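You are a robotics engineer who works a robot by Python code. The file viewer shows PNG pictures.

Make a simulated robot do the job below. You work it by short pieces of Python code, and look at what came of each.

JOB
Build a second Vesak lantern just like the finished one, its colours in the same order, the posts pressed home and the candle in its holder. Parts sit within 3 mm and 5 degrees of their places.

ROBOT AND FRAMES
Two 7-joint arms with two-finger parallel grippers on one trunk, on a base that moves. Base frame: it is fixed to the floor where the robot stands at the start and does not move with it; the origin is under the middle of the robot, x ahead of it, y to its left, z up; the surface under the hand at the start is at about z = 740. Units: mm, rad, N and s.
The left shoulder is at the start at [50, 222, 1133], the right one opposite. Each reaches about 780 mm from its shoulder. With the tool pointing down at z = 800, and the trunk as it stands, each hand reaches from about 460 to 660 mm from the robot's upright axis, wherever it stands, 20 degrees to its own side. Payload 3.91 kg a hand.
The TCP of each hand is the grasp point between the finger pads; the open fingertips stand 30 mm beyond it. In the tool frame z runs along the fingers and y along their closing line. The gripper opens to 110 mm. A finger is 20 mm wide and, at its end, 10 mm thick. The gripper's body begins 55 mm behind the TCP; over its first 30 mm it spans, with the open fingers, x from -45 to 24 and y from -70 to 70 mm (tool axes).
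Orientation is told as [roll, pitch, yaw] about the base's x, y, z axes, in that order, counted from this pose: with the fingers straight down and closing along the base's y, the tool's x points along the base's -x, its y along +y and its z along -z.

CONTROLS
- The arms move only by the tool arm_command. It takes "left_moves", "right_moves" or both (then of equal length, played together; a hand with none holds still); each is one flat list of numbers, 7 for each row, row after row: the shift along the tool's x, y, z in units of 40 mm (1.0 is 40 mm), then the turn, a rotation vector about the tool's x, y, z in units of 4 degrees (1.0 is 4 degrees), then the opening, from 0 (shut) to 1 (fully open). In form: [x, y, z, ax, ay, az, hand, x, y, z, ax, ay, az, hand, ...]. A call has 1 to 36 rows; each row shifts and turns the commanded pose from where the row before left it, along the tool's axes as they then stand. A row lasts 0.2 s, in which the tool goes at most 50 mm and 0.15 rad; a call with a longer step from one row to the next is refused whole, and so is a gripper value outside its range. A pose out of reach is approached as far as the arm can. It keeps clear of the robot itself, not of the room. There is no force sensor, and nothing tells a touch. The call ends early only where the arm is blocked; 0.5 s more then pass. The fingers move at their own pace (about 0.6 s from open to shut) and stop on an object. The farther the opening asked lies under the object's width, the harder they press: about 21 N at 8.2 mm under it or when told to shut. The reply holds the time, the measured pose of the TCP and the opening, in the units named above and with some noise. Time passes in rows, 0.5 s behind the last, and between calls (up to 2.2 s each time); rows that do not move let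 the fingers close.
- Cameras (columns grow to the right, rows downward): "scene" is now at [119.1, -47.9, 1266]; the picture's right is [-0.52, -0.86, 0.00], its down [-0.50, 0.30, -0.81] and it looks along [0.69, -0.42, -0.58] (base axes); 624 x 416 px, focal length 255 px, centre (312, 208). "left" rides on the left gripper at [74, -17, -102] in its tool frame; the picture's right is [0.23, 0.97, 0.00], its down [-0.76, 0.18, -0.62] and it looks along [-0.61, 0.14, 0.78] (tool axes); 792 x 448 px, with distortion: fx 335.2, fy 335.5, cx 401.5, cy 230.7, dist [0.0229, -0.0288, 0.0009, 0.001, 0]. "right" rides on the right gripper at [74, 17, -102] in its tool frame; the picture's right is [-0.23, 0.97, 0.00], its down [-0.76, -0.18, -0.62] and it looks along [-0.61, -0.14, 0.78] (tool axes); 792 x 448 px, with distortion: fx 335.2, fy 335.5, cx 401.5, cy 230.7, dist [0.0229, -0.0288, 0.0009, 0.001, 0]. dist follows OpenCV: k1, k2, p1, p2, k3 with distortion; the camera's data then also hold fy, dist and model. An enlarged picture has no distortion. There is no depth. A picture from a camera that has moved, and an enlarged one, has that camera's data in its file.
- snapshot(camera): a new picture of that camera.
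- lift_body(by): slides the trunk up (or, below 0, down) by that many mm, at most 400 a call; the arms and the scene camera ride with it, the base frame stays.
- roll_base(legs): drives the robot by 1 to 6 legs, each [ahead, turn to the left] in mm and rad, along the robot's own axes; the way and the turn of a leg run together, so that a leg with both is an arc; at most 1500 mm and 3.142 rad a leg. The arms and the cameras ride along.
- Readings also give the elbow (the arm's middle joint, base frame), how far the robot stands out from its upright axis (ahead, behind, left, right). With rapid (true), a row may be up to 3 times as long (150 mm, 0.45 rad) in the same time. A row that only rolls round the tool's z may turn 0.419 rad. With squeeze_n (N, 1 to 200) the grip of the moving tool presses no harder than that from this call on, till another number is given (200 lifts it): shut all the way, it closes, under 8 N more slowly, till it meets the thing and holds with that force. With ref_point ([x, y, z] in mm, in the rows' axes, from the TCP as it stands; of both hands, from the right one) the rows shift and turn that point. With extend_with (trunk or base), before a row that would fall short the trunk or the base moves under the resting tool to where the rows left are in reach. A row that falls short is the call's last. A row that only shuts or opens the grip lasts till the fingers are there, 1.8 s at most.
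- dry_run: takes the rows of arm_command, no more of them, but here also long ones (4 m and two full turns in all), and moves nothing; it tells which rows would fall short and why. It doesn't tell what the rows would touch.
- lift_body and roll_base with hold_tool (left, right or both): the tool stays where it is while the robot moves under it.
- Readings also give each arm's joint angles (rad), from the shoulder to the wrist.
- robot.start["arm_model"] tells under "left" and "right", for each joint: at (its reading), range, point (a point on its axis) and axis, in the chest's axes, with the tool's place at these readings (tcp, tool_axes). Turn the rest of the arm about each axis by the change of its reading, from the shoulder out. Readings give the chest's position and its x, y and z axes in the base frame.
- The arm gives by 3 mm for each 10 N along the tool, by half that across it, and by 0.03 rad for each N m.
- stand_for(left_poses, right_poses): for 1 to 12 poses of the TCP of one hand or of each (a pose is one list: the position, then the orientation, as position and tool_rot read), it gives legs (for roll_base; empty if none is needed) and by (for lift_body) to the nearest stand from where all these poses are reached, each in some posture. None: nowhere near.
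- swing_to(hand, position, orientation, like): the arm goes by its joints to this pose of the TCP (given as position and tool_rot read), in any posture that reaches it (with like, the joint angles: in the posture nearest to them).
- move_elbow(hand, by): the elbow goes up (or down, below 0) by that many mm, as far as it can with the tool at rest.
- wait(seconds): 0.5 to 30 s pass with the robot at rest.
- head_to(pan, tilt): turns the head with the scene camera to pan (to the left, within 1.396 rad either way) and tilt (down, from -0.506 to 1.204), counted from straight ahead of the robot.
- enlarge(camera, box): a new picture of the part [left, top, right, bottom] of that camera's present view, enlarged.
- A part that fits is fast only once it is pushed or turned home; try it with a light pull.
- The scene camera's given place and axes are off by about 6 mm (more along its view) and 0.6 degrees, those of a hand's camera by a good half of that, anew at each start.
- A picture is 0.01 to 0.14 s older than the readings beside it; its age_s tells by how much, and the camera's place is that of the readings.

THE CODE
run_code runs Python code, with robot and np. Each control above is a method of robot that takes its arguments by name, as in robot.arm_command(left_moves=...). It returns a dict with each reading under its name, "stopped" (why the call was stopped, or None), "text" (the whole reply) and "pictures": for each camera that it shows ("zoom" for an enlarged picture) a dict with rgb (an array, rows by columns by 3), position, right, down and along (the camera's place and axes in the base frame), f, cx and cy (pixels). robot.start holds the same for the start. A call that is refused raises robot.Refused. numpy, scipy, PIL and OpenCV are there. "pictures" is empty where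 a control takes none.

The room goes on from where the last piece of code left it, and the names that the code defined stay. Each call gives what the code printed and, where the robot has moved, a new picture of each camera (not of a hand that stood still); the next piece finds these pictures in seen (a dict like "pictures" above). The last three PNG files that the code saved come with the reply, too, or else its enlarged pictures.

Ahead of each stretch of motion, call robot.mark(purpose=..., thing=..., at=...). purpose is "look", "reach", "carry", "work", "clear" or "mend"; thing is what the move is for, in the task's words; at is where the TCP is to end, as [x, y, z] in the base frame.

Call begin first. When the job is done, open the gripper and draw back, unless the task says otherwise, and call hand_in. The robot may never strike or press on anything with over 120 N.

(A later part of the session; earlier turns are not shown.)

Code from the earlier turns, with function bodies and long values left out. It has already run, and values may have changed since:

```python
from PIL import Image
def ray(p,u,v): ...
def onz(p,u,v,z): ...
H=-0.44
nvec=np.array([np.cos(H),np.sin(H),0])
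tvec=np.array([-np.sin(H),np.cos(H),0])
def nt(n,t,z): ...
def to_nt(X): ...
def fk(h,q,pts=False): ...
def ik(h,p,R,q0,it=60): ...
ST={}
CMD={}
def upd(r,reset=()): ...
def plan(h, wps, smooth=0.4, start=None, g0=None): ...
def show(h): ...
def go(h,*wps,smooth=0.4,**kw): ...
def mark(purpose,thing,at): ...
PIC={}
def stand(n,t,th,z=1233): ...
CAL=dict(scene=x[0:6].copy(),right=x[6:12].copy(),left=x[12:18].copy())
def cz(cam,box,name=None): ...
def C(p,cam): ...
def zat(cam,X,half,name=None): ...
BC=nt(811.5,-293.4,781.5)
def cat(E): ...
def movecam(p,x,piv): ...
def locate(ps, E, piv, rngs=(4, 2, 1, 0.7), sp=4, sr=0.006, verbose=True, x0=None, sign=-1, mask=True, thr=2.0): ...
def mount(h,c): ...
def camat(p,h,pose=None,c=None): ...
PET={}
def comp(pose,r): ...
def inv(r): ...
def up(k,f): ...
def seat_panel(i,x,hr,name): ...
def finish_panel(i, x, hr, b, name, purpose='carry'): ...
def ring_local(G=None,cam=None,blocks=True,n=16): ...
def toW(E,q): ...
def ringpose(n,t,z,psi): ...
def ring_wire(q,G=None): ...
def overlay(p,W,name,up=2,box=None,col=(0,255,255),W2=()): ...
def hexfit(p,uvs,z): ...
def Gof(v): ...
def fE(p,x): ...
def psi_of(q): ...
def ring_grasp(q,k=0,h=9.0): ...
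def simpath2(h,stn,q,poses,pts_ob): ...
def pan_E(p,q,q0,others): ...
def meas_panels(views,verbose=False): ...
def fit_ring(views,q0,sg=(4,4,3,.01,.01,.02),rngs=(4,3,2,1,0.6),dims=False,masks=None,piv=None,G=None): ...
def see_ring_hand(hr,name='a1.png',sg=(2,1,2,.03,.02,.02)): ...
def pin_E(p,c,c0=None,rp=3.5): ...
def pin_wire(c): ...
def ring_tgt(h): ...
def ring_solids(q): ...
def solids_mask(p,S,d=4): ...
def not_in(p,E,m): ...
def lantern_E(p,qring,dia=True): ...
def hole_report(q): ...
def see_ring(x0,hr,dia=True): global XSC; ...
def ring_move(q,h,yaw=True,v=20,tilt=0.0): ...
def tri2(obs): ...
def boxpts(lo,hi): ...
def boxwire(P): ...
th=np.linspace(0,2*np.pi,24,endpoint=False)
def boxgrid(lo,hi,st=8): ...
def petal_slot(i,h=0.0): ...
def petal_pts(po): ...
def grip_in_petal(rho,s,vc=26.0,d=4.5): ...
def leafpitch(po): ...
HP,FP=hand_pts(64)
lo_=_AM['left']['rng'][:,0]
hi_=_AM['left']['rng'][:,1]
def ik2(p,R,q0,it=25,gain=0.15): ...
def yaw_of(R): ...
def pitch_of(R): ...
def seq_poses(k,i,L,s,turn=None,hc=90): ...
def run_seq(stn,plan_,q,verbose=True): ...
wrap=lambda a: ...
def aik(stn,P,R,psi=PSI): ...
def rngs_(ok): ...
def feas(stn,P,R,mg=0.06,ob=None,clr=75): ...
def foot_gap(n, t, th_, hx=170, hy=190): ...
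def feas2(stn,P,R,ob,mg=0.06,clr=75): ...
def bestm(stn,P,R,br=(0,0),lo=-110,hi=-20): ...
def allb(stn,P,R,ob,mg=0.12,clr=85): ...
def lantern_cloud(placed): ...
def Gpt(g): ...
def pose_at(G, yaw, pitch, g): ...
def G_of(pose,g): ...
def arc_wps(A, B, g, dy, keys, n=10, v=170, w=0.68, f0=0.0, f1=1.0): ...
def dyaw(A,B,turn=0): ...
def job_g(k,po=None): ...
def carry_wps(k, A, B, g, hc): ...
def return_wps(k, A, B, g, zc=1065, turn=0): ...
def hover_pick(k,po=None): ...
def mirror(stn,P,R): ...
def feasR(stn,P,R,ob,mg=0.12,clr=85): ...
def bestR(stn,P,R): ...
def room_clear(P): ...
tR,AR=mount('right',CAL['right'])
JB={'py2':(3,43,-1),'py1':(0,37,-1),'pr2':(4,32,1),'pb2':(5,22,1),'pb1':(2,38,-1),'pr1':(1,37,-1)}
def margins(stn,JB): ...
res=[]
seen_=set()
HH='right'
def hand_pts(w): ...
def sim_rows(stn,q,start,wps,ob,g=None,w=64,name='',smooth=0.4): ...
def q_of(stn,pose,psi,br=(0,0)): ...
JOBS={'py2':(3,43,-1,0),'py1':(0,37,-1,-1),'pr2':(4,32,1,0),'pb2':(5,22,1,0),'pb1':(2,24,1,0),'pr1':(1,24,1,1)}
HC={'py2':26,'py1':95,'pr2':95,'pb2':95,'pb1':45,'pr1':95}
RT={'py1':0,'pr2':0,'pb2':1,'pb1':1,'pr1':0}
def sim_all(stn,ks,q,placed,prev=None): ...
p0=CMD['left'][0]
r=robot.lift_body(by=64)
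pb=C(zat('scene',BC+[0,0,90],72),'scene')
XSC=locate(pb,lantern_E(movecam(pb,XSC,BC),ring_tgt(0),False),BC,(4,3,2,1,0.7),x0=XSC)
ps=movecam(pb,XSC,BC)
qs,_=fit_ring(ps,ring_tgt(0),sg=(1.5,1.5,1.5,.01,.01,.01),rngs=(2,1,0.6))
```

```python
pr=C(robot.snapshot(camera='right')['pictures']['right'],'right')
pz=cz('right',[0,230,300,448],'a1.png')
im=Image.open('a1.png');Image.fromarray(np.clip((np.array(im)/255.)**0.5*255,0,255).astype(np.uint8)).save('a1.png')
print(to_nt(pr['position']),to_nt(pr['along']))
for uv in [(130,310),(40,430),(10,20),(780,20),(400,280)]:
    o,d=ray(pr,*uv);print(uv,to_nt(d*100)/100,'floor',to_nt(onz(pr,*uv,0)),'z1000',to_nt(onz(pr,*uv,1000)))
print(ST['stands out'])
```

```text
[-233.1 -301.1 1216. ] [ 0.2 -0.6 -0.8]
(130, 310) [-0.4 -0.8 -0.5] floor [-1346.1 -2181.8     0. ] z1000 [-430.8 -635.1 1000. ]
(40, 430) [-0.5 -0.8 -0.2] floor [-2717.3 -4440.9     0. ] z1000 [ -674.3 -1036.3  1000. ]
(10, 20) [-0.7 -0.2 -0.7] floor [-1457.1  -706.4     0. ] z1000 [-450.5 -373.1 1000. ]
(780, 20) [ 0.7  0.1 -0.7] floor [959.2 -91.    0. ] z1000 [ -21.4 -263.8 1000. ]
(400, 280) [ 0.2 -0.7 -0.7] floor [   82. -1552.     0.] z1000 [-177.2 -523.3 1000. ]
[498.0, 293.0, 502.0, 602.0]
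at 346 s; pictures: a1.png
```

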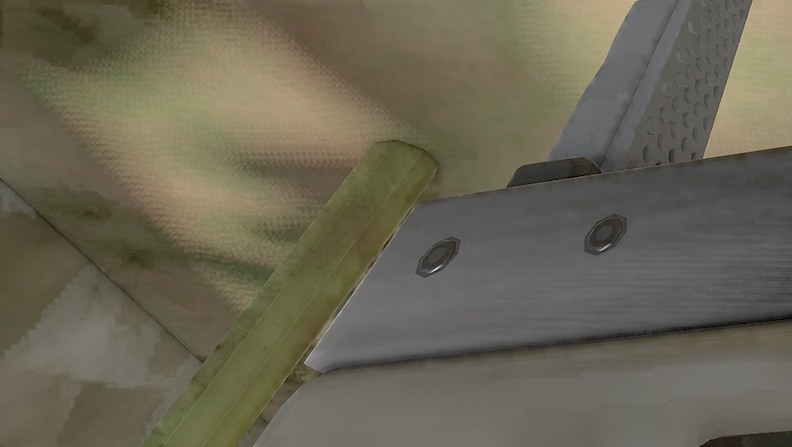

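```python
def base_now():
    x_,y_,h_=ST['robot x, y, heading'];v=to_nt(np.array([x_,y_,0]));return v[0],v[1],np.degrees(h_-H)
n0,t0,h0=base_now();print(n0,t0,h0)
tn,tt=292,-727
from scipy.optimize import brentq
def after(a):
    ch=120*np.sinc(np.radians(a)/2/np.pi);return n0+ch*np.cos(np.radians(h0+a/2)),t0+ch*np.sin(np.radians(h0+a/2))
a=brentq(lambda a:np.degrees(np.arctan2(tt-after(a)[1],tn-after(a)[0]))-(h0+a),-30,5)
L2=np.hypot(tt-after(a)[1],tn-after(a)[0]);print(a,L2)
mark('reach','yellow petal',hover_pick('py2')[0])
r=robot.roll_base(legs=[[120,float(np.radians(a))],[float(L2),0],[0,float(np.radians(65-(h0+a)))]]);upd(r,reset=('left','right'));print(r['stopped'],base_now());show('right')
```

```text
239.14416530393916 30.130851316917852 -75.97420363434716
-10.890824467683801 639.609691224104
stopped in leg 2: the robot was blocked (the scanner: something stands in the base's way); the commanded pose is now the measured one (np.float64(272.76516761610213), np.float64(-301.65023344158004), np.float64(-86.40203550572814))
right t 353.3 ntz [-254.9 -617.9 1116.3] err(ntz) [0. 0. 0.] rot err deg [0.0, 0.0, 0.0] w 77.1 elbow [-237.2 -330.1 1284.7] chest z 1224.9 q [0.887, 1.892, -0.815, 1.761, 1.789, -1.628, -0.283] stopped stopped in leg 2: the robot was blocked (the scanner: something stands in the base's way); the commanded pose is now the measured one
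at 353 s; pictures: scene, right, left
```

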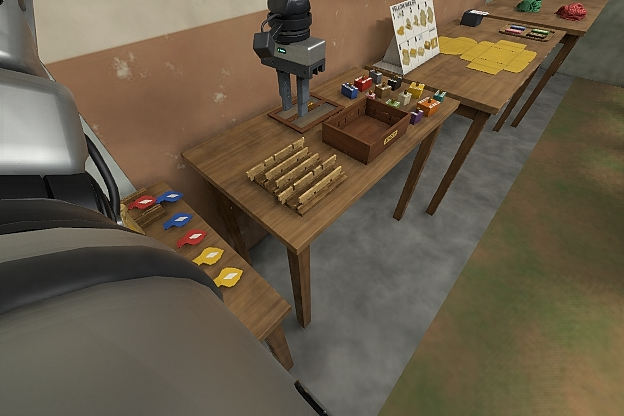

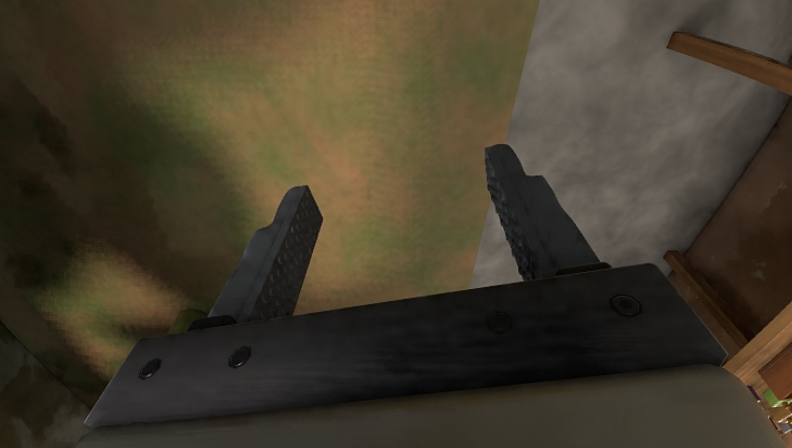

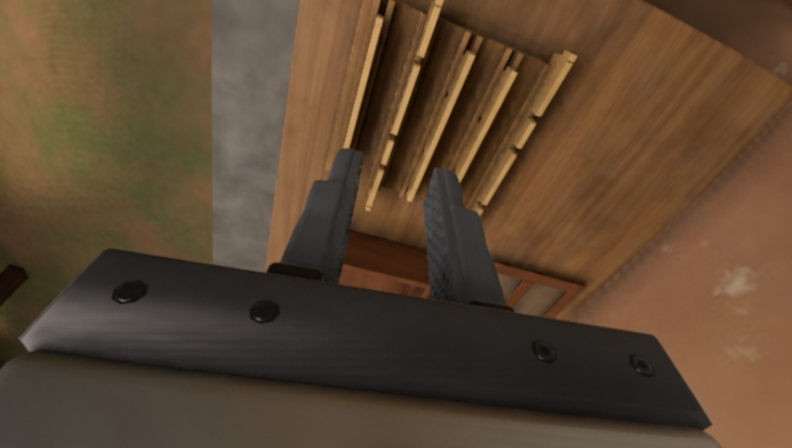

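```python
print(r['text'][:900])
ps=C(robot.snapshot(camera='scene')['pictures']['scene'],'scene')
pz=cz('scene',[190,230,430,390],'a1.png');pz=C(pz,'scene') if 0 else pz
PIC['s39']=pz
im=overlay(pz,[np.array([nt(n_,-450,0),nt(n_,-800,0)]) for n_ in (400,450,500,550,600,650)]+[np.array([nt(400,t_,0),nt(650,t_,0)]) for t_ in range(-800,-449,50)],'a1.png',2.5)
```

```text
t: 353.3
left_position: [310.5, -956.3, 1097.4]
left_tool_rot: [-0.001, -0.007, -1.881]
left_width: 29.8
left_joint angles: [-0.595, 2.33, 0.279, 1.581, 2.224, -1.175, 0.288]
left_elbow: [448.6, -720.4, 1385.2]
right_position: [-493.8, -450.5, 1116.3]
right_tool_rot: [0.002, 0.002, -1.714]
right_width: 77.1
right_joint angles: [0.887, 1.892, -0.815, 1.761, 1.789, -1.628, -0.283]
right_elbow: [-355.2, -197.6, 1284.7]
trunk travel left (down, up): [-465.0, 17.0]
robot x, y, heading: [118.3, -389.1, -1.948]
stands out: [498.0, 293.0, 502.0, 602.0]
chest position: [113.6, -390.7, 1224.9]
chest axes: [[-0.3727, -0.928, 0.0], [0.928, -0.3727, 0.0], [0.0, 0.0, 1.0]]
head pan, tilt: [0.698, 0.85]
stopped in leg 2: the robot was blocked (the scanner: something stands in the base's way); the commanded pose is now the measured one
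at 353 s; pictures: a1.png
```

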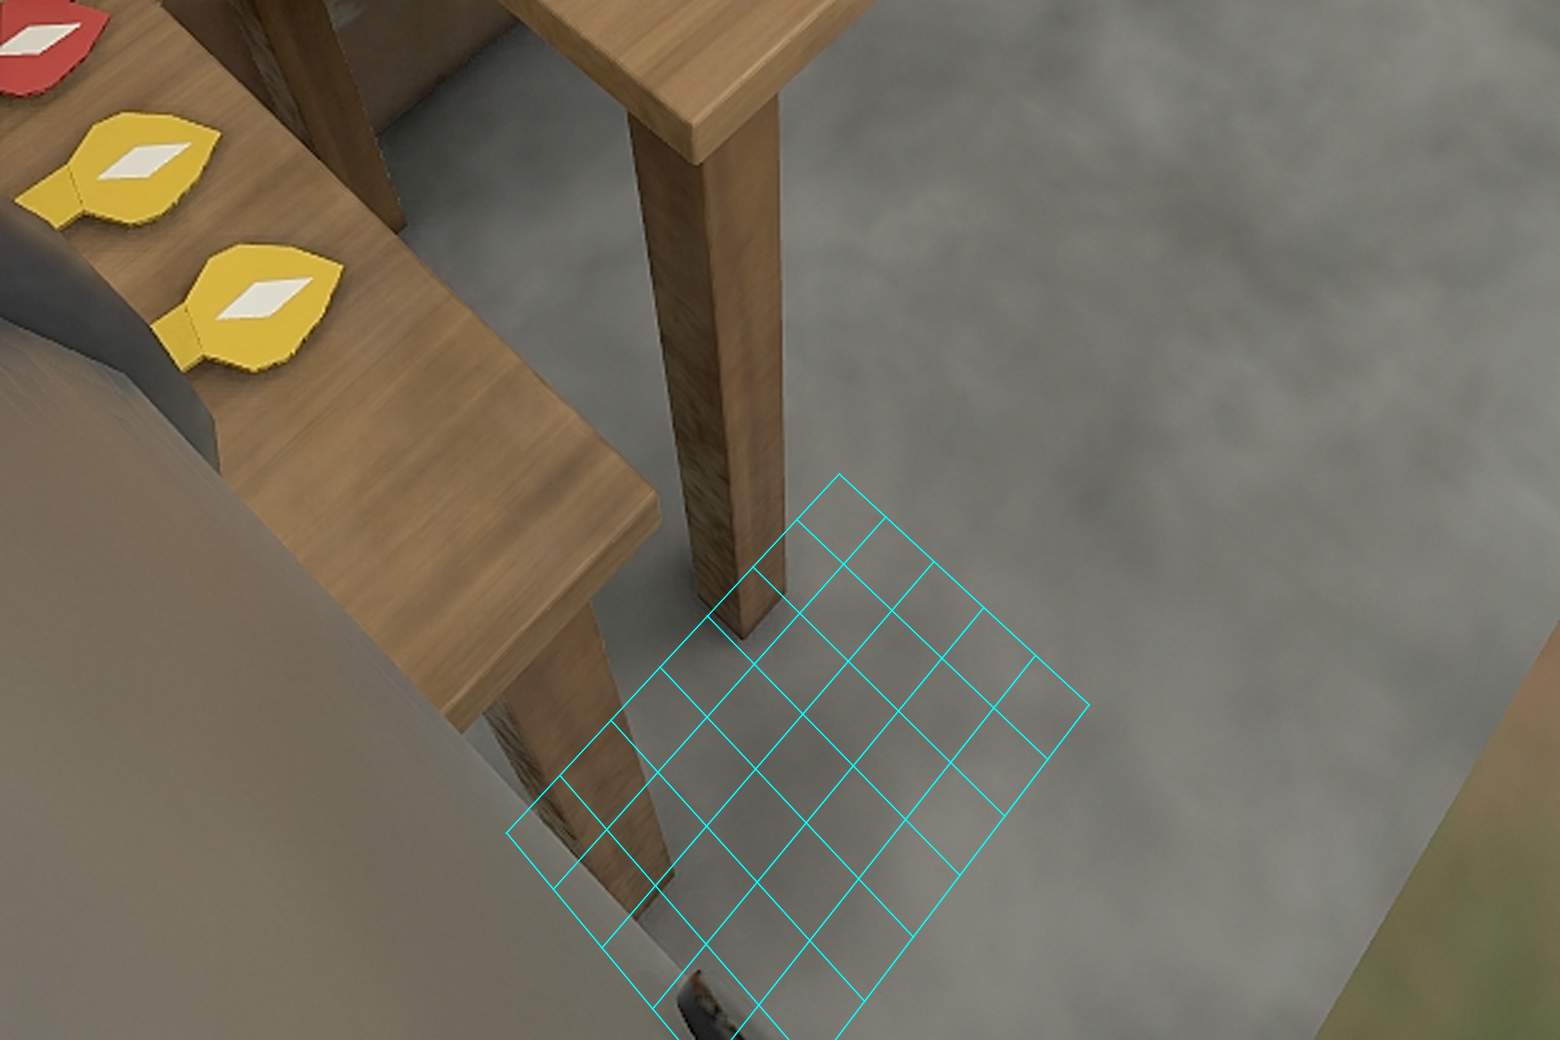

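```python
print(robot.start['stands out'])
mark('look','table leg',CMD['right'][0])
r=robot.head_to(pan=0.0,tilt=1.2);upd(r)
p=C(robot.snapshot(camera='scene')['pictures']['scene'],'scene');PIC['s40']=p
x_,y_,h_=ST['robot x, y, heading']
def rb(f,l,z=0):
    x_,y_,h_=ST['robot x, y, heading'];return np.array([x_+f*np.cos(h_)-l*np.sin(h_),y_+f*np.sin(h_)+l*np.cos(h_),z])
pz=C(cz('scene',[150,200,474,416]),'scene') if 0 else cz('scene',[150,200,474,416]);PIC['s40z']=pz
G=[np.linspace(rb(f,-400),rb(f,400),2) for f in range(0,501,100)]+[np.linspace(rb(0,l),rb(500,l),2) for l in range(-400,401,100)]
overlay(pz,G,'a1.png',2.5);print(to_nt(p['position']))
```

```text
[444.0, 293.0, 293.0, 577.0]
[ 267.3 -400.6 1313.3]
at 355 s; pictures: scene, a1.png
```

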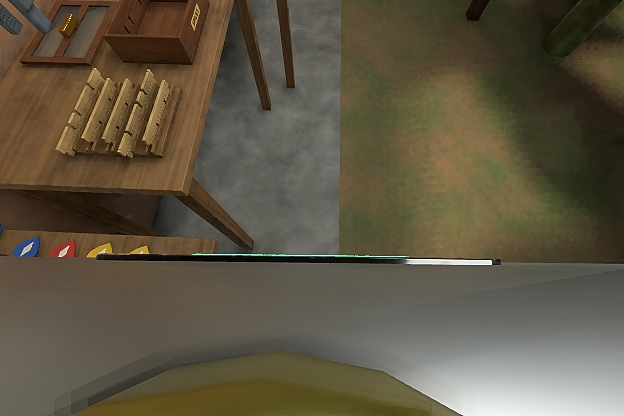

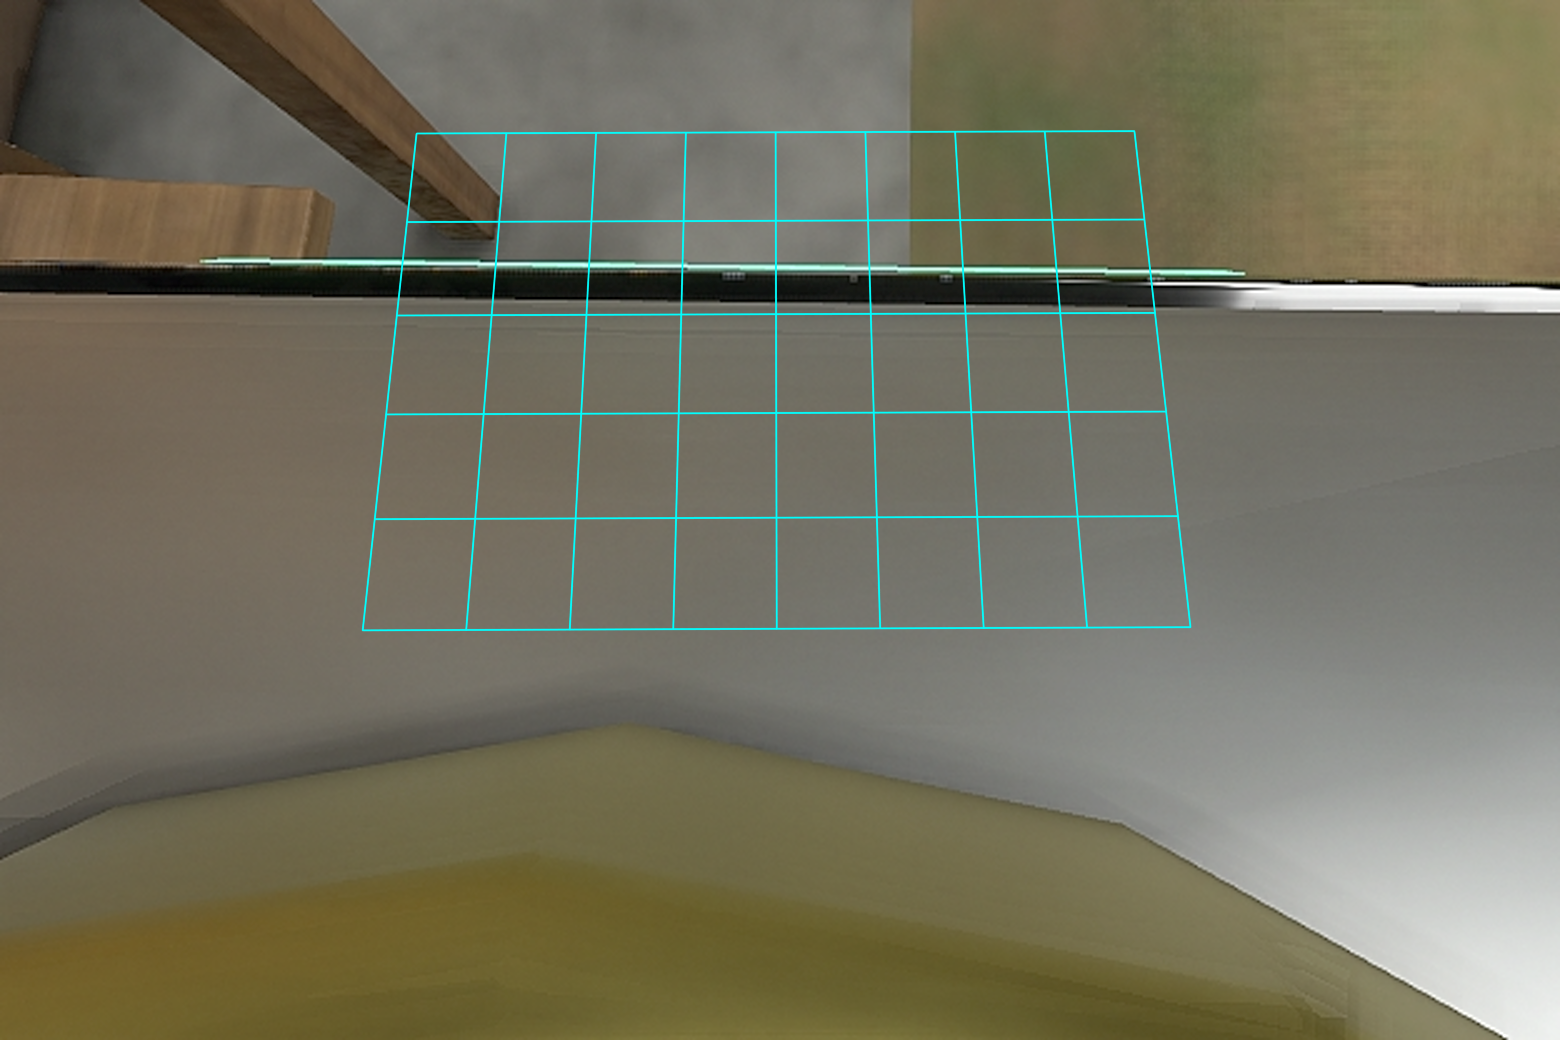

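```python
def leg_gap(n,t):
    d=lambda n0,n1,t0,t1:np.hypot(max(n0-n,0,n-n1),max(t0-t,0,t-t1))
    return round(d(548,596,-518,-470)),round(d(615,663,-700,-655))
print(leg_gap(*base_now()[:2]),leg_gap(291,-271))
JB={'py2':(3,44,-1),'py1':(0,37,-1),'pr2':(4,32,1),'pb2':(5,22,1),'pb1':(2,38,-1),'pr1':(1,37,-1)}
def margins2(stn):
    out=margins(stn,JB)
    for k,i in (('pb1',2),('pr1',1)):
        g=grip_in_petal(24+leafpitch(PET[k]),1);out[k+'+']=bestR(stn,*comp(PET[k],g));out['%d+'%i]=min(bestR(stn,*comp(petal_slot(i,h),g)) for h in (0,22 if i in(2,3) else 60))
    return out
res=[]
for t_ in np.arange(-760,-560,20):
    n_=max(n for n in np.arange(200,330,2) if min(leg_gap(n,t_))>=331)
    for h_ in range(50,125,10):
      for z_ in (1170,1225):
        m=margins2(stand(n_,t_,h_,z_));sc=min([m[k][0] for k in ('py2',3,'py1',0,'pr2',4,'pb2',5)]+[max(min(m['pb1'][0],m[2][0]),min(m['pb1+'][0],m['2+'][0])),max(min(m['pr1'][0],m[1][0]),min(m['pr1+'][0],m['1+'][0]))])
        res.append((sc,int(n_),int(t_),h_,z_,m))
res.sort(key=lambda r:-r[0])
for r_ in res[:8]: print(np.round(r_[0],2),r_[1:5],foot_gap(*r_[1:4]),' '.join('%s %.2f(%d,j%d)'%((k,)+m) for k,m in r_[5].items()))
```

```text
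(323, 492) (325, 502)
0.01 (284, -720, 90, 1170) (48, 108) py2 0.21(110,j1) 3 0.01(75,j7) py1 0.16(95,j1) 0 0.90(95,j3) pr2 0.44(60,j4) 4 0.16(75,j6) pb2 0.22(50,j4) 5 0.67(120,j6) pb1 0.58(130,j7) 2 0.18(70,j3) pr1 0.35(130,j7) 1 0.47(90,j6) pb1+ 0.72(130,j1) 2+ 0.10(60,j3) pr1+ 0.62(130,j1) 1+ 0.48(85,j3)
-0.01 (272, -700, 90, 1170) (46, 120) py2 0.25(130,j7) 3 -0.01(80,j6) py1 0.26(130,j7) 0 0.85(100,j6) pr2 0.36(60,j4) 4 0.16(75,j6) pb2 0.02(40,j4) 5 0.64(120,j6) pb1 0.64(130,j1) 2 0.15(75,j6) pr1 0.44(130,j7) 1 0.48(90,j3) pb1+ 0.70(130,j1) 2+ 0.10(65,j6) pr1+ 0.60(130,j1) 1+ 0.48(90,j6)
-0.02 (286, -740, 90, 1170) (64, 106) py2 0.31(40,j4) 3 -0.02(75,j7) py1 0.20(95,j1) 0 0.91(95,j6) pr2 0.39(60,j4) 4 0.16(70,j6) pb2 0.18(50,j4) 5 0.68(120,j6) pb1 0.52(130,j7) 2 0.19(70,j6) pr1 0.28(130,j7) 1 0.52(85,j3) pb1+ 0.76(130,j1) 2+ 0.14(60,j6) pr1+ 0.66(130,j1) 1+ 0.51(85,j6)
-0.02 (288, -760, 100, 1170) (75, 77) py2 0.19(110,j7) 3 -0.02(80,j6) py1 0.15(130,j7) 0 0.73(110,j6) pr2 0.34(60,j4) 4 0.11(80,j6) pb2 0.03(45,j4) 5 0.65(120,j6) pb1 0.58(130,j1) 2 0.10(80,j6) pr1 0.36(130,j7) 1 0.44(95,j6) pb1+ 0.63(130,j1) 2+ 0.05(70,j6) pr1+ 0.56(130,j1) 1+ 0.43(95,j6)
-0.03 (284, -720, 80, 1170) (72, 84) py2 0.33(50,j4) 3 -0.03(80,j6) py1 0.49(50,j4) 0 0.91(95,j6) pr2 0.35(55,j4) 4 0.17(60,j6) pb2 0.16(50,j4) 5 0.69(120,j6) pb1 0.47(130,j7) 2 0.23(60,j3) pr1 0.27(75,j1) 1 0.59(80,j6) pb1+ 1.05(55,j2) 2+ 0.18(55,j6) pr1+ 0.78(130,j6) 1+ 0.56(80,j6)
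-0.04 (288, -760, 90, 1170) (82, 104) py2 0.33(40,j4) 3 -0.04(80,j7) py1 0.29(100,j7) 0 0.91(95,j6) pr2 0.33(55,j4) 4 0.14(65,j6) pb2 0.13(45,j4) 5 0.69(120,j6) pb1 0.47(130,j7) 2 0.23(65,j6) pr1 0.21(130,j7) 1 0.54(85,j6) pb1+ 0.81(130,j1) 2+ 0.14(60,j6) pr1+ 0.70(130,j1) 1+ 0.52(85,j6)
-0.05 (272, -700, 80, 1170) (55, 100) py2 0.32(40,j4) 3 -0.04(80,j7) py1 0.27(90,j1) 0 0.91(95,j6) pr2 0.29(55,j4) 4 0.18(60,j3) pb2 -0.05(40,j4) 5 0.66(120,j6) pb1 0.55(130,j7) 2 0.25(65,j6) pr1 0.30(130,j7) 1 0.55(85,j6) pb1+ 0.87(50,j5) 2+ 0.17(55,j3) pr1+ 0.77(130,j1) 1+ 0.57(80,j3)
-0.06 (286, -740, 100, 1170) (67, 79) py2 0.20(130,j2) 3 -0.06(85,j6) py1 0.25(130,j7) 0 0.67(115,j6) pr2 0.38(65,j4) 4 0.06(90,j6) pb2 0.07(45,j4) 5 0.64(120,j6) pb1 0.56(130,j1) 2 0.04(85,j6) pr1 0.43(130,j7) 1 0.38(100,j6) pb1+ 0.60(130,j1) 2+ 0.04(70,j3) pr1+ 0.54(130,j1) 1+ 0.39(100,j6)
at 355 s; pictures: none, as the robot has not moved
```

```python
PSR=np.radians(np.arange(30,131,2.5));res=[]
for t_ in np.arange(-760,-480,20):
    n_=max(n for n in np.arange(200,330,2) if min(leg_gap(n,t_))>=330)
    for h_ in range(40,125,10):
      for z_ in (1130,1180,1238):
        stn=stand(n_,t_,h_,z_);g=grip_in_petal(46+leafpitch(PET['py2']),-1)
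        m3=min(bestR(stn,*comp(petal_slot(3,h),g)) for h in (0,18));mp=bestR(stn,*comp(PET['py2'],g))
        res.append((min(m3[0],mp[0]),int(n_),int(t_),h_,z_,m3,mp))
res.sort(key=lambda r:-r[0])
for r_ in res[:12]: print(np.round(r_[0],2),r_[1:5],'slot3 %.2f(%d,j%d)'%r_[5],'pick %.2f(%d,j%d)'%r_[6])
n0,t0,h0=base_now()
for h_,z_ in ((h0,1160),(h0,1100),(h0,1040),(-95,1100),(-95,1040),(-105,1160)):
    stn=stand(n0,t0,h_,z_);s1=[];s2=[]
    for k,L,s in (('pr2',38,-1),('pr2',32,1),('pb2',22,1),('pb1',37,-1),('pr1',37,-1),('py1',37,-1),('py1',24,1),('py2',37,-1),('py2',24,1)):
        m,ps_,j=bestm(stn,*comp(PET[k],grip_in_petal(L+leafpitch(PET[k]),s)));s1.append('%s%+d %.2f(%d,j%d)'%(k,s,m,ps_,j))
    for i in range(6):
        for rho,s in ((30,-1),(17,1))+(((1,1),) if i in (5,) else ()):
            g=grip_in_petal(rho,s);m,ps_,j=min(bestm(stn,*comp(petal_slot(i,h),g)) for h in (0,25 if i in(2,3) else 70));s2.append('%d%+d/%d %.2f(%d,j%d)'%(i,s,rho,m,ps_,j))
    print('LEFT',round(h_),z_,foot_gap(n0,t0,h_));print('   ',' '.join(s1));print('   ',' '.join(s2))
```

```text
0.2 (218, -520, 40, 1238) slot3 0.20(48,j7) pick 0.78(60,j4)
0.2 (218, -520, 40, 1180) slot3 0.20(48,j6) pick 0.57(60,j4)
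0.19 (228, -600, 50, 1238) slot3 0.19(45,j7) pick 0.74(63,j4)
0.18 (218, -500, 40, 1180) slot3 0.18(48,j7) pick 0.56(55,j4)
0.17 (218, -500, 40, 1238) slot3 0.17(45,j3) pick 0.77(55,j4)
0.16 (218, -540, 40, 1180) slot3 0.16(42,j6) pick 0.58(63,j4)
0.16 (218, -540, 40, 1238) slot3 0.16(45,j4) pick 0.79(65,j4)
0.16 (218, -500, 40, 1130) slot3 0.16(45,j6) pick 0.41(60,j4)
0.15 (228, -600, 50, 1180) slot3 0.15(45,j6) pick 0.52(60,j4)
0.15 (224, -580, 50, 1180) slot3 0.15(45,j7) pick 0.52(58,j4)
0.14 (224, -580, 50, 1238) slot3 0.14(45,j7) pick 0.73(58,j4)
0.13 (220, -560, 50, 1130) slot3 0.13(48,j6) pick 0.35(58,j4)
LEFT -86 1160 (32, 186)
    pr2-1 0.10(-110,j4) pr2+1 0.17(-110,j4) pb2+1 -1.00(0,j0) pb1-1 0.71(-100,j2) pr1-1 0.49(-80,j2) py1-1 0.28(-65,j3) py1+1 0.33(-70,j2) py2-1 0.12(-55,j3) py2+1 0.13(-60,j2)
    0-1/30 0.33(-110,j4) 0+1/17 0.31(-105,j4) 1-1/30 0.21(-110,j4) 1+1/17 0.09(-110,j4) 2-1/30 0.28(-75,j4) 2+1/17 0.20(-65,j4) 3-1/30 0.14(-25,j1) 3+1/17 0.33(-40,j6) 4-1/30 0.35(-50,j6) 4+1/17 0.22(-45,j6) 5-1/30 0.48(-90,j6) 5+1/17 0.42(-95,j5) 5+1/1 0.34(-105,j6)
LEFT -86 1100 (32, 186)
    pr2-1 0.43(-110,j4) pr2+1 0.45(-110,j4) pb2+1 -1.00(0,j0) pb1-1 0.69(-90,j2) pr1-1 0.47(-75,j2) py1-1 0.29(-60,j3) py1+1 0.32(-65,j2) py2-1 0.10(-50,j3) py2+1 0.13(-55,j2)
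    0-1/30 0.35(-110,j4) 0+1/17 0.31(-90,j4) 1-1/30 0.24(-110,j4) 1+1/17 0.09(-110,j4) 2-1/30 0.30(-70,j4) 2+1/17 0.21(-65,j4) 3-1/30 0.22(-30,j1) 3+1/17 0.23(-35,j1) 4-1/30 0.21(-45,j5) 4+1/17 0.10(-40,j6) 5-1/30 0.38(-90,j5) 5+1/17 0.33(-100,j5) 5+1/1 0.27(-110,j5)
LEFT -86 1040 (32, 186)
    pr2-1 0.58(-110,j4) pr2+1 0.59(-110,j4) pb2+1 -1.00(0,j0) pb1-1 0.67(-85,j2) pr1-1 0.47(-65,j5) py1-1 0.29(-55,j2) py1+1 0.35(-55,j2) py2-1 0.10(-45,j3) py2+1 0.15(-45,j3)
    0-1/30 0.42(-110,j4) 0+1/17 0.36(-85,j4) 1-1/30 0.32(-110,j4) 1+1/17 0.14(-110,j4) 2-1/30 0.37(-60,j4) 2+1/17 0.26(-60,j4) 3-1/30 0.27(-35,j1) 3+1/17 0.16(-35,j6) 4-1/30 0.09(-40,j6) 4+1/17 -0.01(-25,j5) 5-1/30 0.26(-95,j6) 5+1/17 0.24(-105,j6) 5+1/1 0.18(-20,j1)
LEFT -95 1100 (28, 182)
    pr2-1 0.48(-110,j4) pr2+1 0.49(-110,j4) pb2+1 -1.00(0,j0) pb1-1 0.76(-105,j3) pr1-1 0.58(-90,j2) py1-1 0.39(-75,j2) py1+1 0.46(-75,j3) py2-1 0.22(-60,j3) py2+1 0.24(-65,j4)
    0-1/30 0.39(-110,j4) 0+1/17 0.34(-75,j4) 1-1/30 0.29(-110,j4) 1+1/17 0.14(-110,j4) 2-1/30 0.37(-65,j4) 2+1/17 0.29(-60,j4) 3-1/30 0.13(-35,j1) 3+1/17 0.12(-45,j6) 4-1/30 0.20(-50,j6) 4+1/17 0.09(-40,j5) 5-1/30 0.40(-90,j5) 5+1/17 0.36(-100,j5) 5+1/1 0.29(-110,j5)
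LEFT -95 1040 (28, 182)
    pr2-1 0.62(-110,j4) pr2+1 0.62(-110,j4) pb2+1 0.01(-110,j4) pb1-1 0.78(-95,j3) pr1-1 0.61(-80,j2) py1-1 0.42(-65,j2) py1+1 0.37(-85,j4) py2-1 0.22(-55,j2) py2+1 0.13(-70,j4)
    0-1/30 0.46(-110,j4) 0+1/17 0.37(-75,j5) 1-1/30 0.36(-100,j4) 1+1/17 0.19(-110,j4) 2-1/30 0.44(-55,j4) 2+1/17 0.33(-50,j4) 3-1/30 0.21(-40,j1) 3+1/17 0.06(-40,j6) 4-1/30 0.07(-40,j5) 4+1/17 -0.03(-30,j5) 5-1/30 0.30(-95,j6) 5+1/17 0.28(-105,j6) 5+1/1 0.18(-110,j5)
LEFT -105 1160 (5, 194)
    pr2-1 0.12(-110,j4) pr2+1 0.10(-110,j3) pb2+1 -1.00(0,j0) pb1-1 0.52(-110,j3) pr1-1 0.56(-110,j3) py1-1 0.47(-100,j3) py1+1 0.51(-110,j2) py2-1 0.30(-85,j2) py2+1 0.31(-95,j2)
    0-1/30 0.46(-110,j4) 0+1/17 0.41(-60,j4) 1-1/30 0.36(-110,j4) 1+1/17 0.23(-110,j4) 2-1/30 0.40(-65,j6) 2+1/17 0.22(-65,j6) 3-1/30 -0.04(-50,j7) 3+1/17 -0.06(-65,j6) 4-1/30 0.26(-60,j6) 4+1/17 0.10(-60,j6) 5-1/30 0.54(-90,j6) 5+1/17 0.47(-100,j6) 5+1/1 0.40(-110,j6)
at 355 s; pictures: none, as the robot has not moved
```

```python
PSR=np.radians(np.arange(30,131,5));JB['py2']=(3,46,-1)
for h_ in (75,85,92,100):
    for z_ in (1130,1180,1235):
        m=margins2(stand(283,-718,h_,z_));print(h_,z_,' '.join('%s %.2f(%d,j%d)'%((k,)+v) for k,v in m.items()))
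def route(legs,st=None):
    n,t,h=st or base_now();lg=1e9;fg=1e9
    for L,a in legs:
        for s in range(40):
            n+=L/40*np.cos(np.radians(h+a/80));t+=L/40*np.sin(np.radians(h+a/80));h+=a/40
            if L>=0: lg=min(lg,*leg_gap(n,t))
            fg=min(fg,*foot_gap(n,t,h))
        print('  at',round(n),round(t),round(h,1),'leg',lg,'top',fg)
    return n,t,h
legs=[(-90,0),(0,-17.5),(205,0),(326,53.5)]
route(legs)
```

```text
75 1130 py2 0.23(55,j4) 3 -0.07(80,j7) py1 0.41(60,j4) 0 0.87(90,j3) pr2 0.45(55,j4) 4 0.03(50,j6) pb2 0.31(55,j4) 5 0.66(120,j6) pb1 0.35(130,j7) 2 0.22(60,j6) pr1 0.31(75,j1) 1 0.55(80,j6) pb1+ 1.08(70,j4) 2+ 0.17(50,j6) pr1+ 0.74(65,j4) 1+ 0.54(80,j6)
75 1180 py2 0.40(55,j4) 3 -0.06(85,j7) py1 0.55(55,j4) 0 0.94(90,j3) pr2 0.18(50,j4) 4 0.13(55,j6) pb2 -1.00(0,j0) 5 0.67(120,j4) pb1 0.53(55,j7) 2 0.29(60,j6) pr1 0.81(55,j4) 1 0.61(80,j6) pb1+ 1.01(60,j4) 2+ 0.19(50,j3) pr1+ 0.86(60,j4) 1+ 0.59(80,j6)
75 1235 py2 0.60(55,j4) 3 -0.07(90,j7) py1 0.73(55,j4) 0 0.98(90,j4) pr2 -1.00(0,j0) 4 0.22(55,j5) pb2 -1.00(0,j0) 5 0.54(110,j4) pb1 0.69(65,j7) 2 0.36(60,j6) pr1 0.99(50,j4) 1 0.68(80,j6) pb1+ 0.82(55,j4) 2+ 0.26(55,j6) pr1+ 1.03(60,j4) 1+ 0.64(80,j6)
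85 1130 py2 0.18(40,j4) 3 -0.01(75,j6) py1 0.19(100,j7) 0 0.85(95,j6) pr2 0.56(60,j4) 4 0.11(65,j6) pb2 0.41(60,j4) 5 0.66(120,j6) pb1 0.44(130,j7) 2 0.17(65,j3) pr1 0.21(130,j7) 1 0.48(85,j6) pb1+ 0.73(125,j1) 2+ 0.09(60,j6) pr1+ 0.67(130,j6) 1+ 0.47(85,j6)
85 1180 py2 0.35(35,j4) 3 0.02(80,j7) py1 0.26(95,j1) 0 0.92(95,j6) pr2 0.35(60,j4) 4 0.21(65,j6) pb2 0.12(45,j4) 5 0.69(120,j6) pb1 0.55(130,j7) 2 0.23(65,j3) pr1 0.31(130,j7) 1 0.54(85,j6) pb1+ 0.83(130,j6) 2+ 0.15(60,j6) pr1+ 0.71(130,j1) 1+ 0.51(85,j6)
85 1235 py2 0.56(30,j4) 3 0.02(90,j7) py1 0.69(35,j4) 0 1.03(90,j4) pr2 -1.00(0,j0) 4 0.29(65,j6) pb2 -1.00(0,j0) 5 0.71(120,j6) pb1 0.90(30,j5) 2 0.33(65,j6) pr1 0.95(35,j4) 1 0.61(85,j6) pb1+ 0.89(130,j4) 2+ 0.22(60,j6) pr1+ 0.96(45,j4) 1+ 0.61(80,j6)
92 1130 py2 0.12(130,j7) 3 0.00(75,j6) py1 0.13(130,j7) 0 0.74(100,j3) pr2 0.58(100,j4) 4 0.09(75,j3) pb2 0.40(80,j4) 5 0.64(120,j6) pb1 0.52(130,j7) 2 0.09(75,j6) pr1 0.31(130,j7) 1 0.37(95,j6) pb1+ 0.64(130,j1) 2+ 0.04(65,j6) pr1+ 0.57(130,j1) 1+ 0.38(90,j3)
92 1180 py2 0.24(30,j1) 3 0.04(80,j6) py1 0.21(130,j7) 0 0.90(95,j3) pr2 0.38(60,j4) 4 0.18(75,j6) pb2 0.11(45,j4) 5 0.67(120,j6) pb1 0.63(130,j7) 2 0.15(75,j6) pr1 0.41(130,j7) 1 0.49(90,j6) pb1+ 0.69(130,j1) 2+ 0.10(65,j6) pr1+ 0.60(130,j1) 1+ 0.47(90,j6)
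92 1235 py2 0.55(30,j4) 3 0.04(90,j7) py1 0.31(130,j7) 0 0.94(90,j4) pr2 -1.00(0,j0) 4 0.27(75,j6) pb2 -1.00(0,j0) 5 0.69(120,j6) pb1 0.71(130,j1) 2 0.28(70,j3) pr1 0.53(130,j7) 1 0.60(85,j6) pb1+ 0.77(130,j1) 2+ 0.19(60,j3) pr1+ 0.66(130,j1) 1+ 0.56(85,j6)
100 1130 py2 0.17(115,j7) 3 -0.08(30,j3) py1 0.28(130,j7) 0 0.54(120,j6) pr2 0.56(120,j4) 4 -0.07(100,j6) pb2 0.33(100,j4) 5 0.61(120,j6) pb1 0.50(130,j1) 2 -0.12(95,j6) pr1 0.42(130,j7) 1 0.23(110,j6) pb1+ 0.52(130,j1) 2+ -0.11(80,j6) pr1+ 0.48(130,j1) 1+ 0.30(105,j6)
100 1180 py2 0.22(115,j2) 3 -0.10(30,j3) py1 0.36(130,j2) 0 0.61(120,j6) pr2 0.35(60,j4) 4 0.04(95,j6) pb2 -1.00(0,j0) 5 0.63(120,j6) pb1 0.55(130,j1) 2 -0.00(90,j6) pr1 0.51(130,j1) 1 0.34(105,j6) pb1+ 0.58(130,j1) 2+ 0.01(75,j6) pr1+ 0.53(130,j1) 1+ 0.36(105,j6)
100 1235 py2 0.28(110,j1) 3 0.02(90,j6) py1 0.40(125,j2) 0 0.70(120,j6) pr2 -1.00(0,j0) 4 0.16(90,j6) pb2 -1.00(0,j0) 5 0.67(115,j5) pb1 0.63(130,j1) 2 0.13(85,j6) pr1 0.57(130,j1) 1 0.47(100,j6) pb1+ 0.66(130,j1) 2+ 0.13(70,j6) pr1+ 0.59(130,j1) 1+ 0.47(100,j6)
  at 267 -212 -86.4 leg 1000000000.0 top 32
  at 267 -212 -103.9 leg 382 top 13
  at 218 -411 -103.9 leg 335 top 13
  at 288 -717 -50.4 leg 328 top 13
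at 355 s; pictures: none, as the robot has not moved
```

```python
JB={'py2':(3,44,-1),'py1':(0,37,-1),'pb1':(2,38,-1),'pr1':(4,37,-1)}
def margins3(stn):
    out={}
    for k,(i,L,s) in JB.items():
        for tag,LL,ss in (('',L,-1),('+',24,1)):
            if tag and k=='py2':continue
            g=grip_in_petal(LL+leafpitch(PET[k]),ss);out[k+tag]=bestR(stn,*comp(PET[k],g));out[str(i)+tag]=min(bestR(stn,*comp(petal_slot(i,h),g)) for h in (0,22 if i in(2,3) else 70))
    return out
res=[]
for t_ in np.arange(-700,-380,30):
    n_=max(n for n in np.arange(200,330,2) if min(leg_gap(n,t_))>=331)
    for h_ in range(20,90,8):
      if min(foot_gap(n_,t_,h_))<10: continue
      for z_ in (1130,1180,1230):
        m=margins3(stand(n_,t_,h_,z_));sc=min(max(min(m[k+tag][0],m[str(i)+tag][0]) for tag in (('','+') if k!='py2' else ('',))) for k,(i,_,_) in JB.items())
        res.append((sc,int(n_),int(t_),h_,z_,m))
res.sort(key=lambda r:-r[0])
for r_ in res[:10]: print(np.round(r_[0],2),r_[1:5],' '.join('%s %.2f(%d,j%d)'%((k,)+m) for k,m in r_[5].items()))
```

```text
0.13 (224, -400, 36, 1180) py2 0.58(45,j4) 3 0.13(50,j7) py1 0.80(130,j7) 0 0.97(90,j3) py1+ 0.78(65,j4) 0+ 0.28(65,j3) pb1 0.42(75,j4) 2 0.41(65,j6) pb1+ 0.45(60,j4) 2+ 0.33(60,j6) pr1 0.93(85,j7) 4 0.14(50,j6) pr1+ 1.04(75,j4) 4+ -0.11(35,j6)
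0.13 (216, -490, 44, 1230) py2 0.70(50,j4) 3 0.13(45,j3) py1 0.69(130,j7) 0 1.00(90,j4) py1+ 0.91(70,j4) 0+ 0.19(60,j7) pb1 0.23(70,j4) 2 0.44(65,j6) pb1+ 0.22(55,j4) 2+ 0.35(60,j6) pr1 0.90(80,j7) 4 0.16(50,j6) pr1+ 0.90(70,j4) 4+ -1.00(0,j0)
0.1 (218, -550, 52, 1230) py2 0.67(50,j4) 3 0.10(45,j7) py1 0.85(55,j3) 0 0.97(90,j4) py1+ 0.88(65,j4) 0+ 0.09(55,j7) pb1 0.41(75,j4) 2 0.41(65,j6) pb1+ 0.38(55,j4) 2+ 0.33(60,j6) pr1 0.78(70,j7) 4 0.15(50,j6) pr1+ 0.96(65,j4) 4+ -1.00(0,j0)
0.1 (216, -460, 44, 1180) py2 0.53(45,j4) 3 0.10(50,j7) py1 0.67(130,j7) 0 0.96(90,j3) py1+ 0.74(65,j4) 0+ 0.15(65,j7) pb1 0.55(80,j4) 2 0.38(65,j6) pb1+ 0.55(65,j4) 2+ 0.30(60,j6) pr1 0.84(75,j7) 4 0.13(50,j6) pr1+ 1.09(75,j4) 4+ -0.14(30,j6)
0.09 (216, -460, 44, 1230) py2 0.71(45,j4) 3 0.09(50,j7) py1 0.79(130,j7) 0 1.01(95,j6) py1+ 0.90(65,j4) 0+ 0.17(60,j3) pb1 0.23(70,j4) 2 0.45(65,j6) pb1+ 0.26(55,j4) 2+ 0.35(60,j6) pr1 0.90(85,j4) 4 0.20(55,j6) pr1+ 0.92(65,j4) 4+ -0.08(35,j6)
0.09 (218, -430, 36, 1180) py2 0.58(55,j4) 3 0.16(50,j7) py1 0.71(130,j7) 0 0.98(90,j6) py1+ 0.81(70,j4) 0+ 0.27(65,j7) pb1 0.38(75,j4) 2 0.41(65,j6) pb1+ 0.38(60,j4) 2+ 0.33(55,j3) pr1 0.89(80,j7) 4 0.09(45,j6) pr1+ 1.00(75,j4) 4+ -1.00(0,j0)
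0.08 (224, -400, 36, 1230) py2 0.76(45,j4) 3 0.10(50,j7) py1 0.92(130,j7) 0 1.00(95,j6) py1+ 0.93(65,j4) 0+ 0.31(65,j7) pb1 -1.00(0,j0) 2 0.46(65,j3) pb1+ 0.08(50,j4) 2+ 0.38(60,j6) pr1 0.83(85,j4) 4 0.20(55,j6) pr1+ 0.87(65,j4) 4+ -0.03(35,j6)
0.08 (218, -430, 44, 1180) py2 0.54(40,j4) 3 0.08(50,j7) py1 0.76(130,j4) 0 0.94(90,j3) py1+ 0.73(60,j4) 0+ 0.15(65,j3) pb1 0.55(80,j4) 2 0.39(65,j6) pb1+ 0.57(65,j4) 2+ 0.30(60,j6) pr1 0.90(80,j7) 4 0.15(55,j6) pr1+ 1.10(75,j4) 4+ -0.06(40,j6)
0.08 (216, -490, 44, 1180) py2 0.53(50,j4) 3 0.12(45,j3) py1 0.57(130,j7) 0 0.97(90,j3) py1+ 0.76(70,j4) 0+ 0.19(60,j7) pb1 0.55(80,j4) 2 0.39(60,j3) pb1+ 0.52(60,j4) 2+ 0.32(55,j3) pr1 0.78(70,j7) 4 0.08(45,j6) pr1+ 1.07(75,j4) 4+ -1.00(0,j0)
0.08 (216, -520, 44, 1230) py2 0.71(55,j4) 3 0.16(45,j3) py1 0.60(55,j3) 0 0.89(85,j4) py1+ 0.94(75,j4) 0+ 0.20(55,j3) pb1 0.20(70,j4) 2 0.43(65,j6) pb1+ 0.14(50,j4) 2+ 0.35(60,j6) pr1 0.82(75,j5) 4 0.08(40,j6) pr1+ 0.87(70,j4) 4+ -1.00(0,j0)
at 355 s; pictures: none, as the robot has not moved
```

```python
mark('reach','red petal',hover_pick('pr2')[0])
r=robot.roll_base(legs=[[-90,0],[0,float(np.radians(-18.5))],[205,0]]);upd(r,reset=('left','right'));print(r['stopped'],base_now(),leg_gap(*base_now()[:2]))
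if not r['stopped']:
    n0,t0,h0=base_now();tn,tt=282,-719
    ch=np.hypot(tn-n0,tt-t0);a=2*(np.degrees(np.arctan2(tt-t0,tn-n0))-h0);L=ch/np.sinc(np.radians(a)/2/np.pi);print(L,a)
    route([(L,a),(0,86-h0-a)])
```

```text
None (np.float64(209.4558434188801), np.float64(-411.8085716175485), np.float64(-105.19505118601914)) (344, 473)
329.02579841314207 56.96437459273008
  at 282 -719 -48.2 leg 333 top 45
  at 282 -719 86.0 leg 333 top 45
at 358 s; pictures: scene, right, left
```

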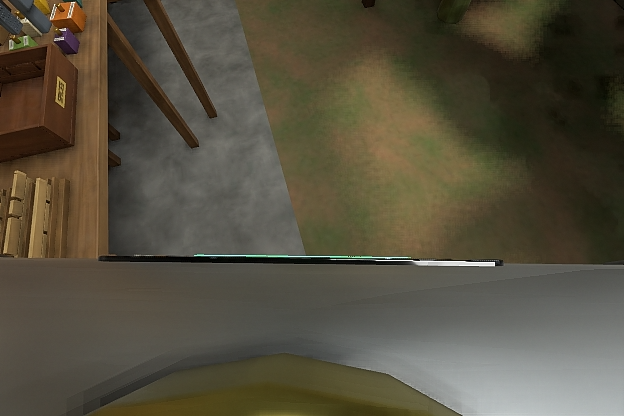

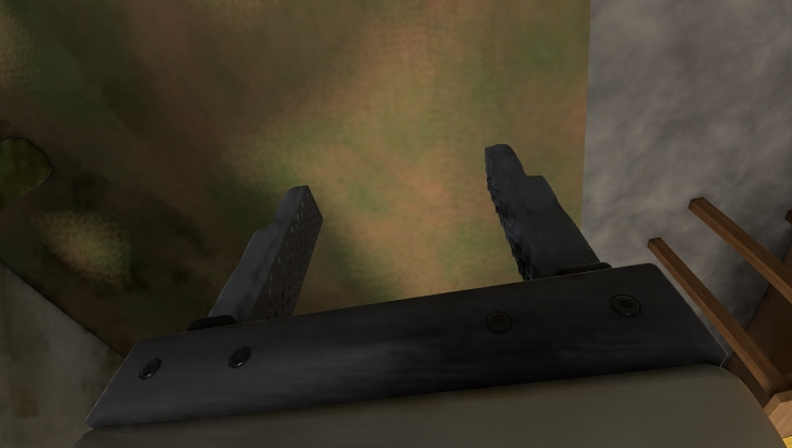

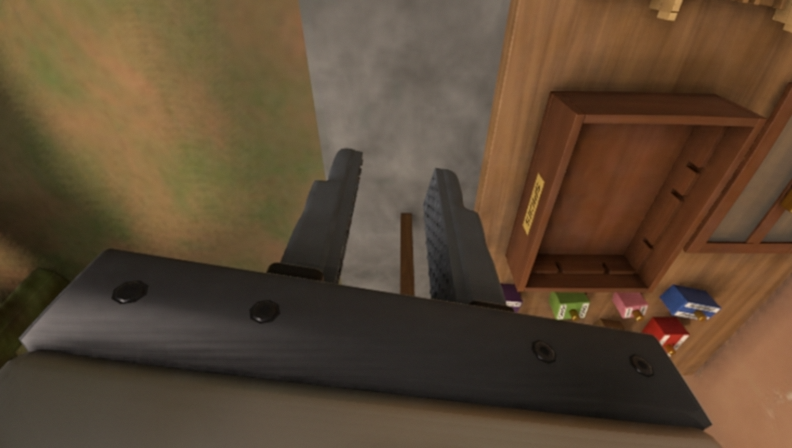

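```python
r=robot.roll_base(legs=[[float(L),float(np.radians(a))],[0,float(np.radians(86-h0-a))]]);upd(r,reset=('left','right'));print(r['stopped'],base_now(),leg_gap(*base_now()[:2]))
r=robot.head_to(pan=-0.85,tilt=0.55);upd(r);show('right');show('left')
```

```text
None (np.float64(287.47841178183563), np.float64(-719.8125469588547), np.float64(86.00096504913655)) (330, 328)
right t 368.3 ntz [ 846.1 -475.7 1113.6] err(ntz) [-0.3 -0.1  0. ] rot err deg [0.19, -0.08, -0.06] w 77.1 elbow [ 795.7 -759.2 1283.1] chest z 1222.8 q [0.885, 1.888, -0.813, 1.761, 1.787, -1.628, -0.281] stopped None
left t 368.3 ntz [ -73.2 -242.8 1098.1] err(ntz) [ 0.2 -0.5  0.1] rot err deg [-0.11, -0.06, -0.06] w 29.8 elbow [-137.4 -509.5 1383.7] chest z 1222.8 q [-0.592, 2.325, 0.279, 1.587, 2.22, -1.176, 0.29] stopped None
at 368 s; pictures: scene, right, left
```

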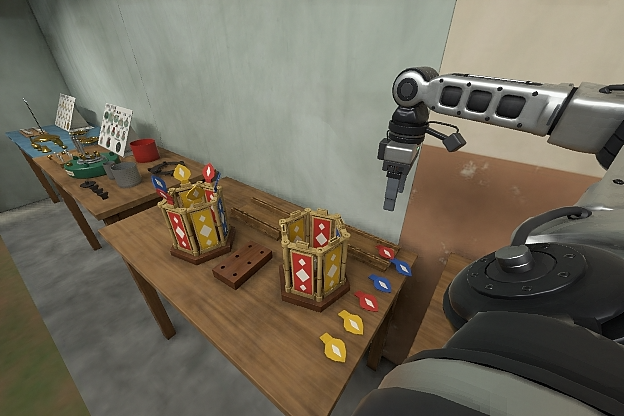

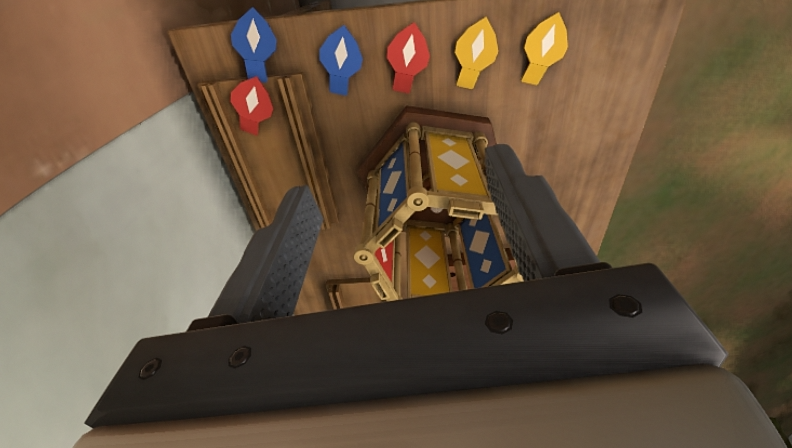

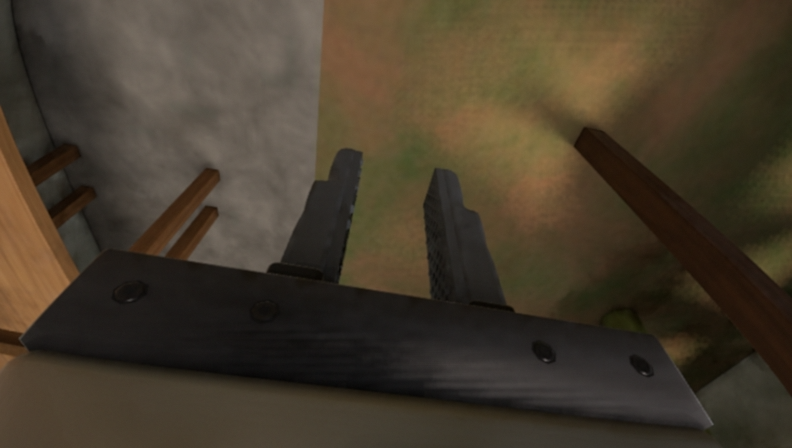

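```python
RQ=qs
def full_E(p,dia=True,hide=()):
    E=cat([lantern_E(p,RQ,dia),toW(ring_local(),RQ)])
    return not_in(p,E,solids_mask(p,hide)) if len(hide) else E
pb=C(zat('scene',BC+[0,0,70],85),'scene');PIC['s41']=pb
overlay(pb,ring_wire(RQ),'a1.png',2)
pr=camat(zat('right',BC+[0,0,100],150),'right');PIC['r41']=pr
overlay(pr,ring_wire(RQ),'a2.png',2);
```

```text
at 368 s; pictures: a1.png, a2.png
```

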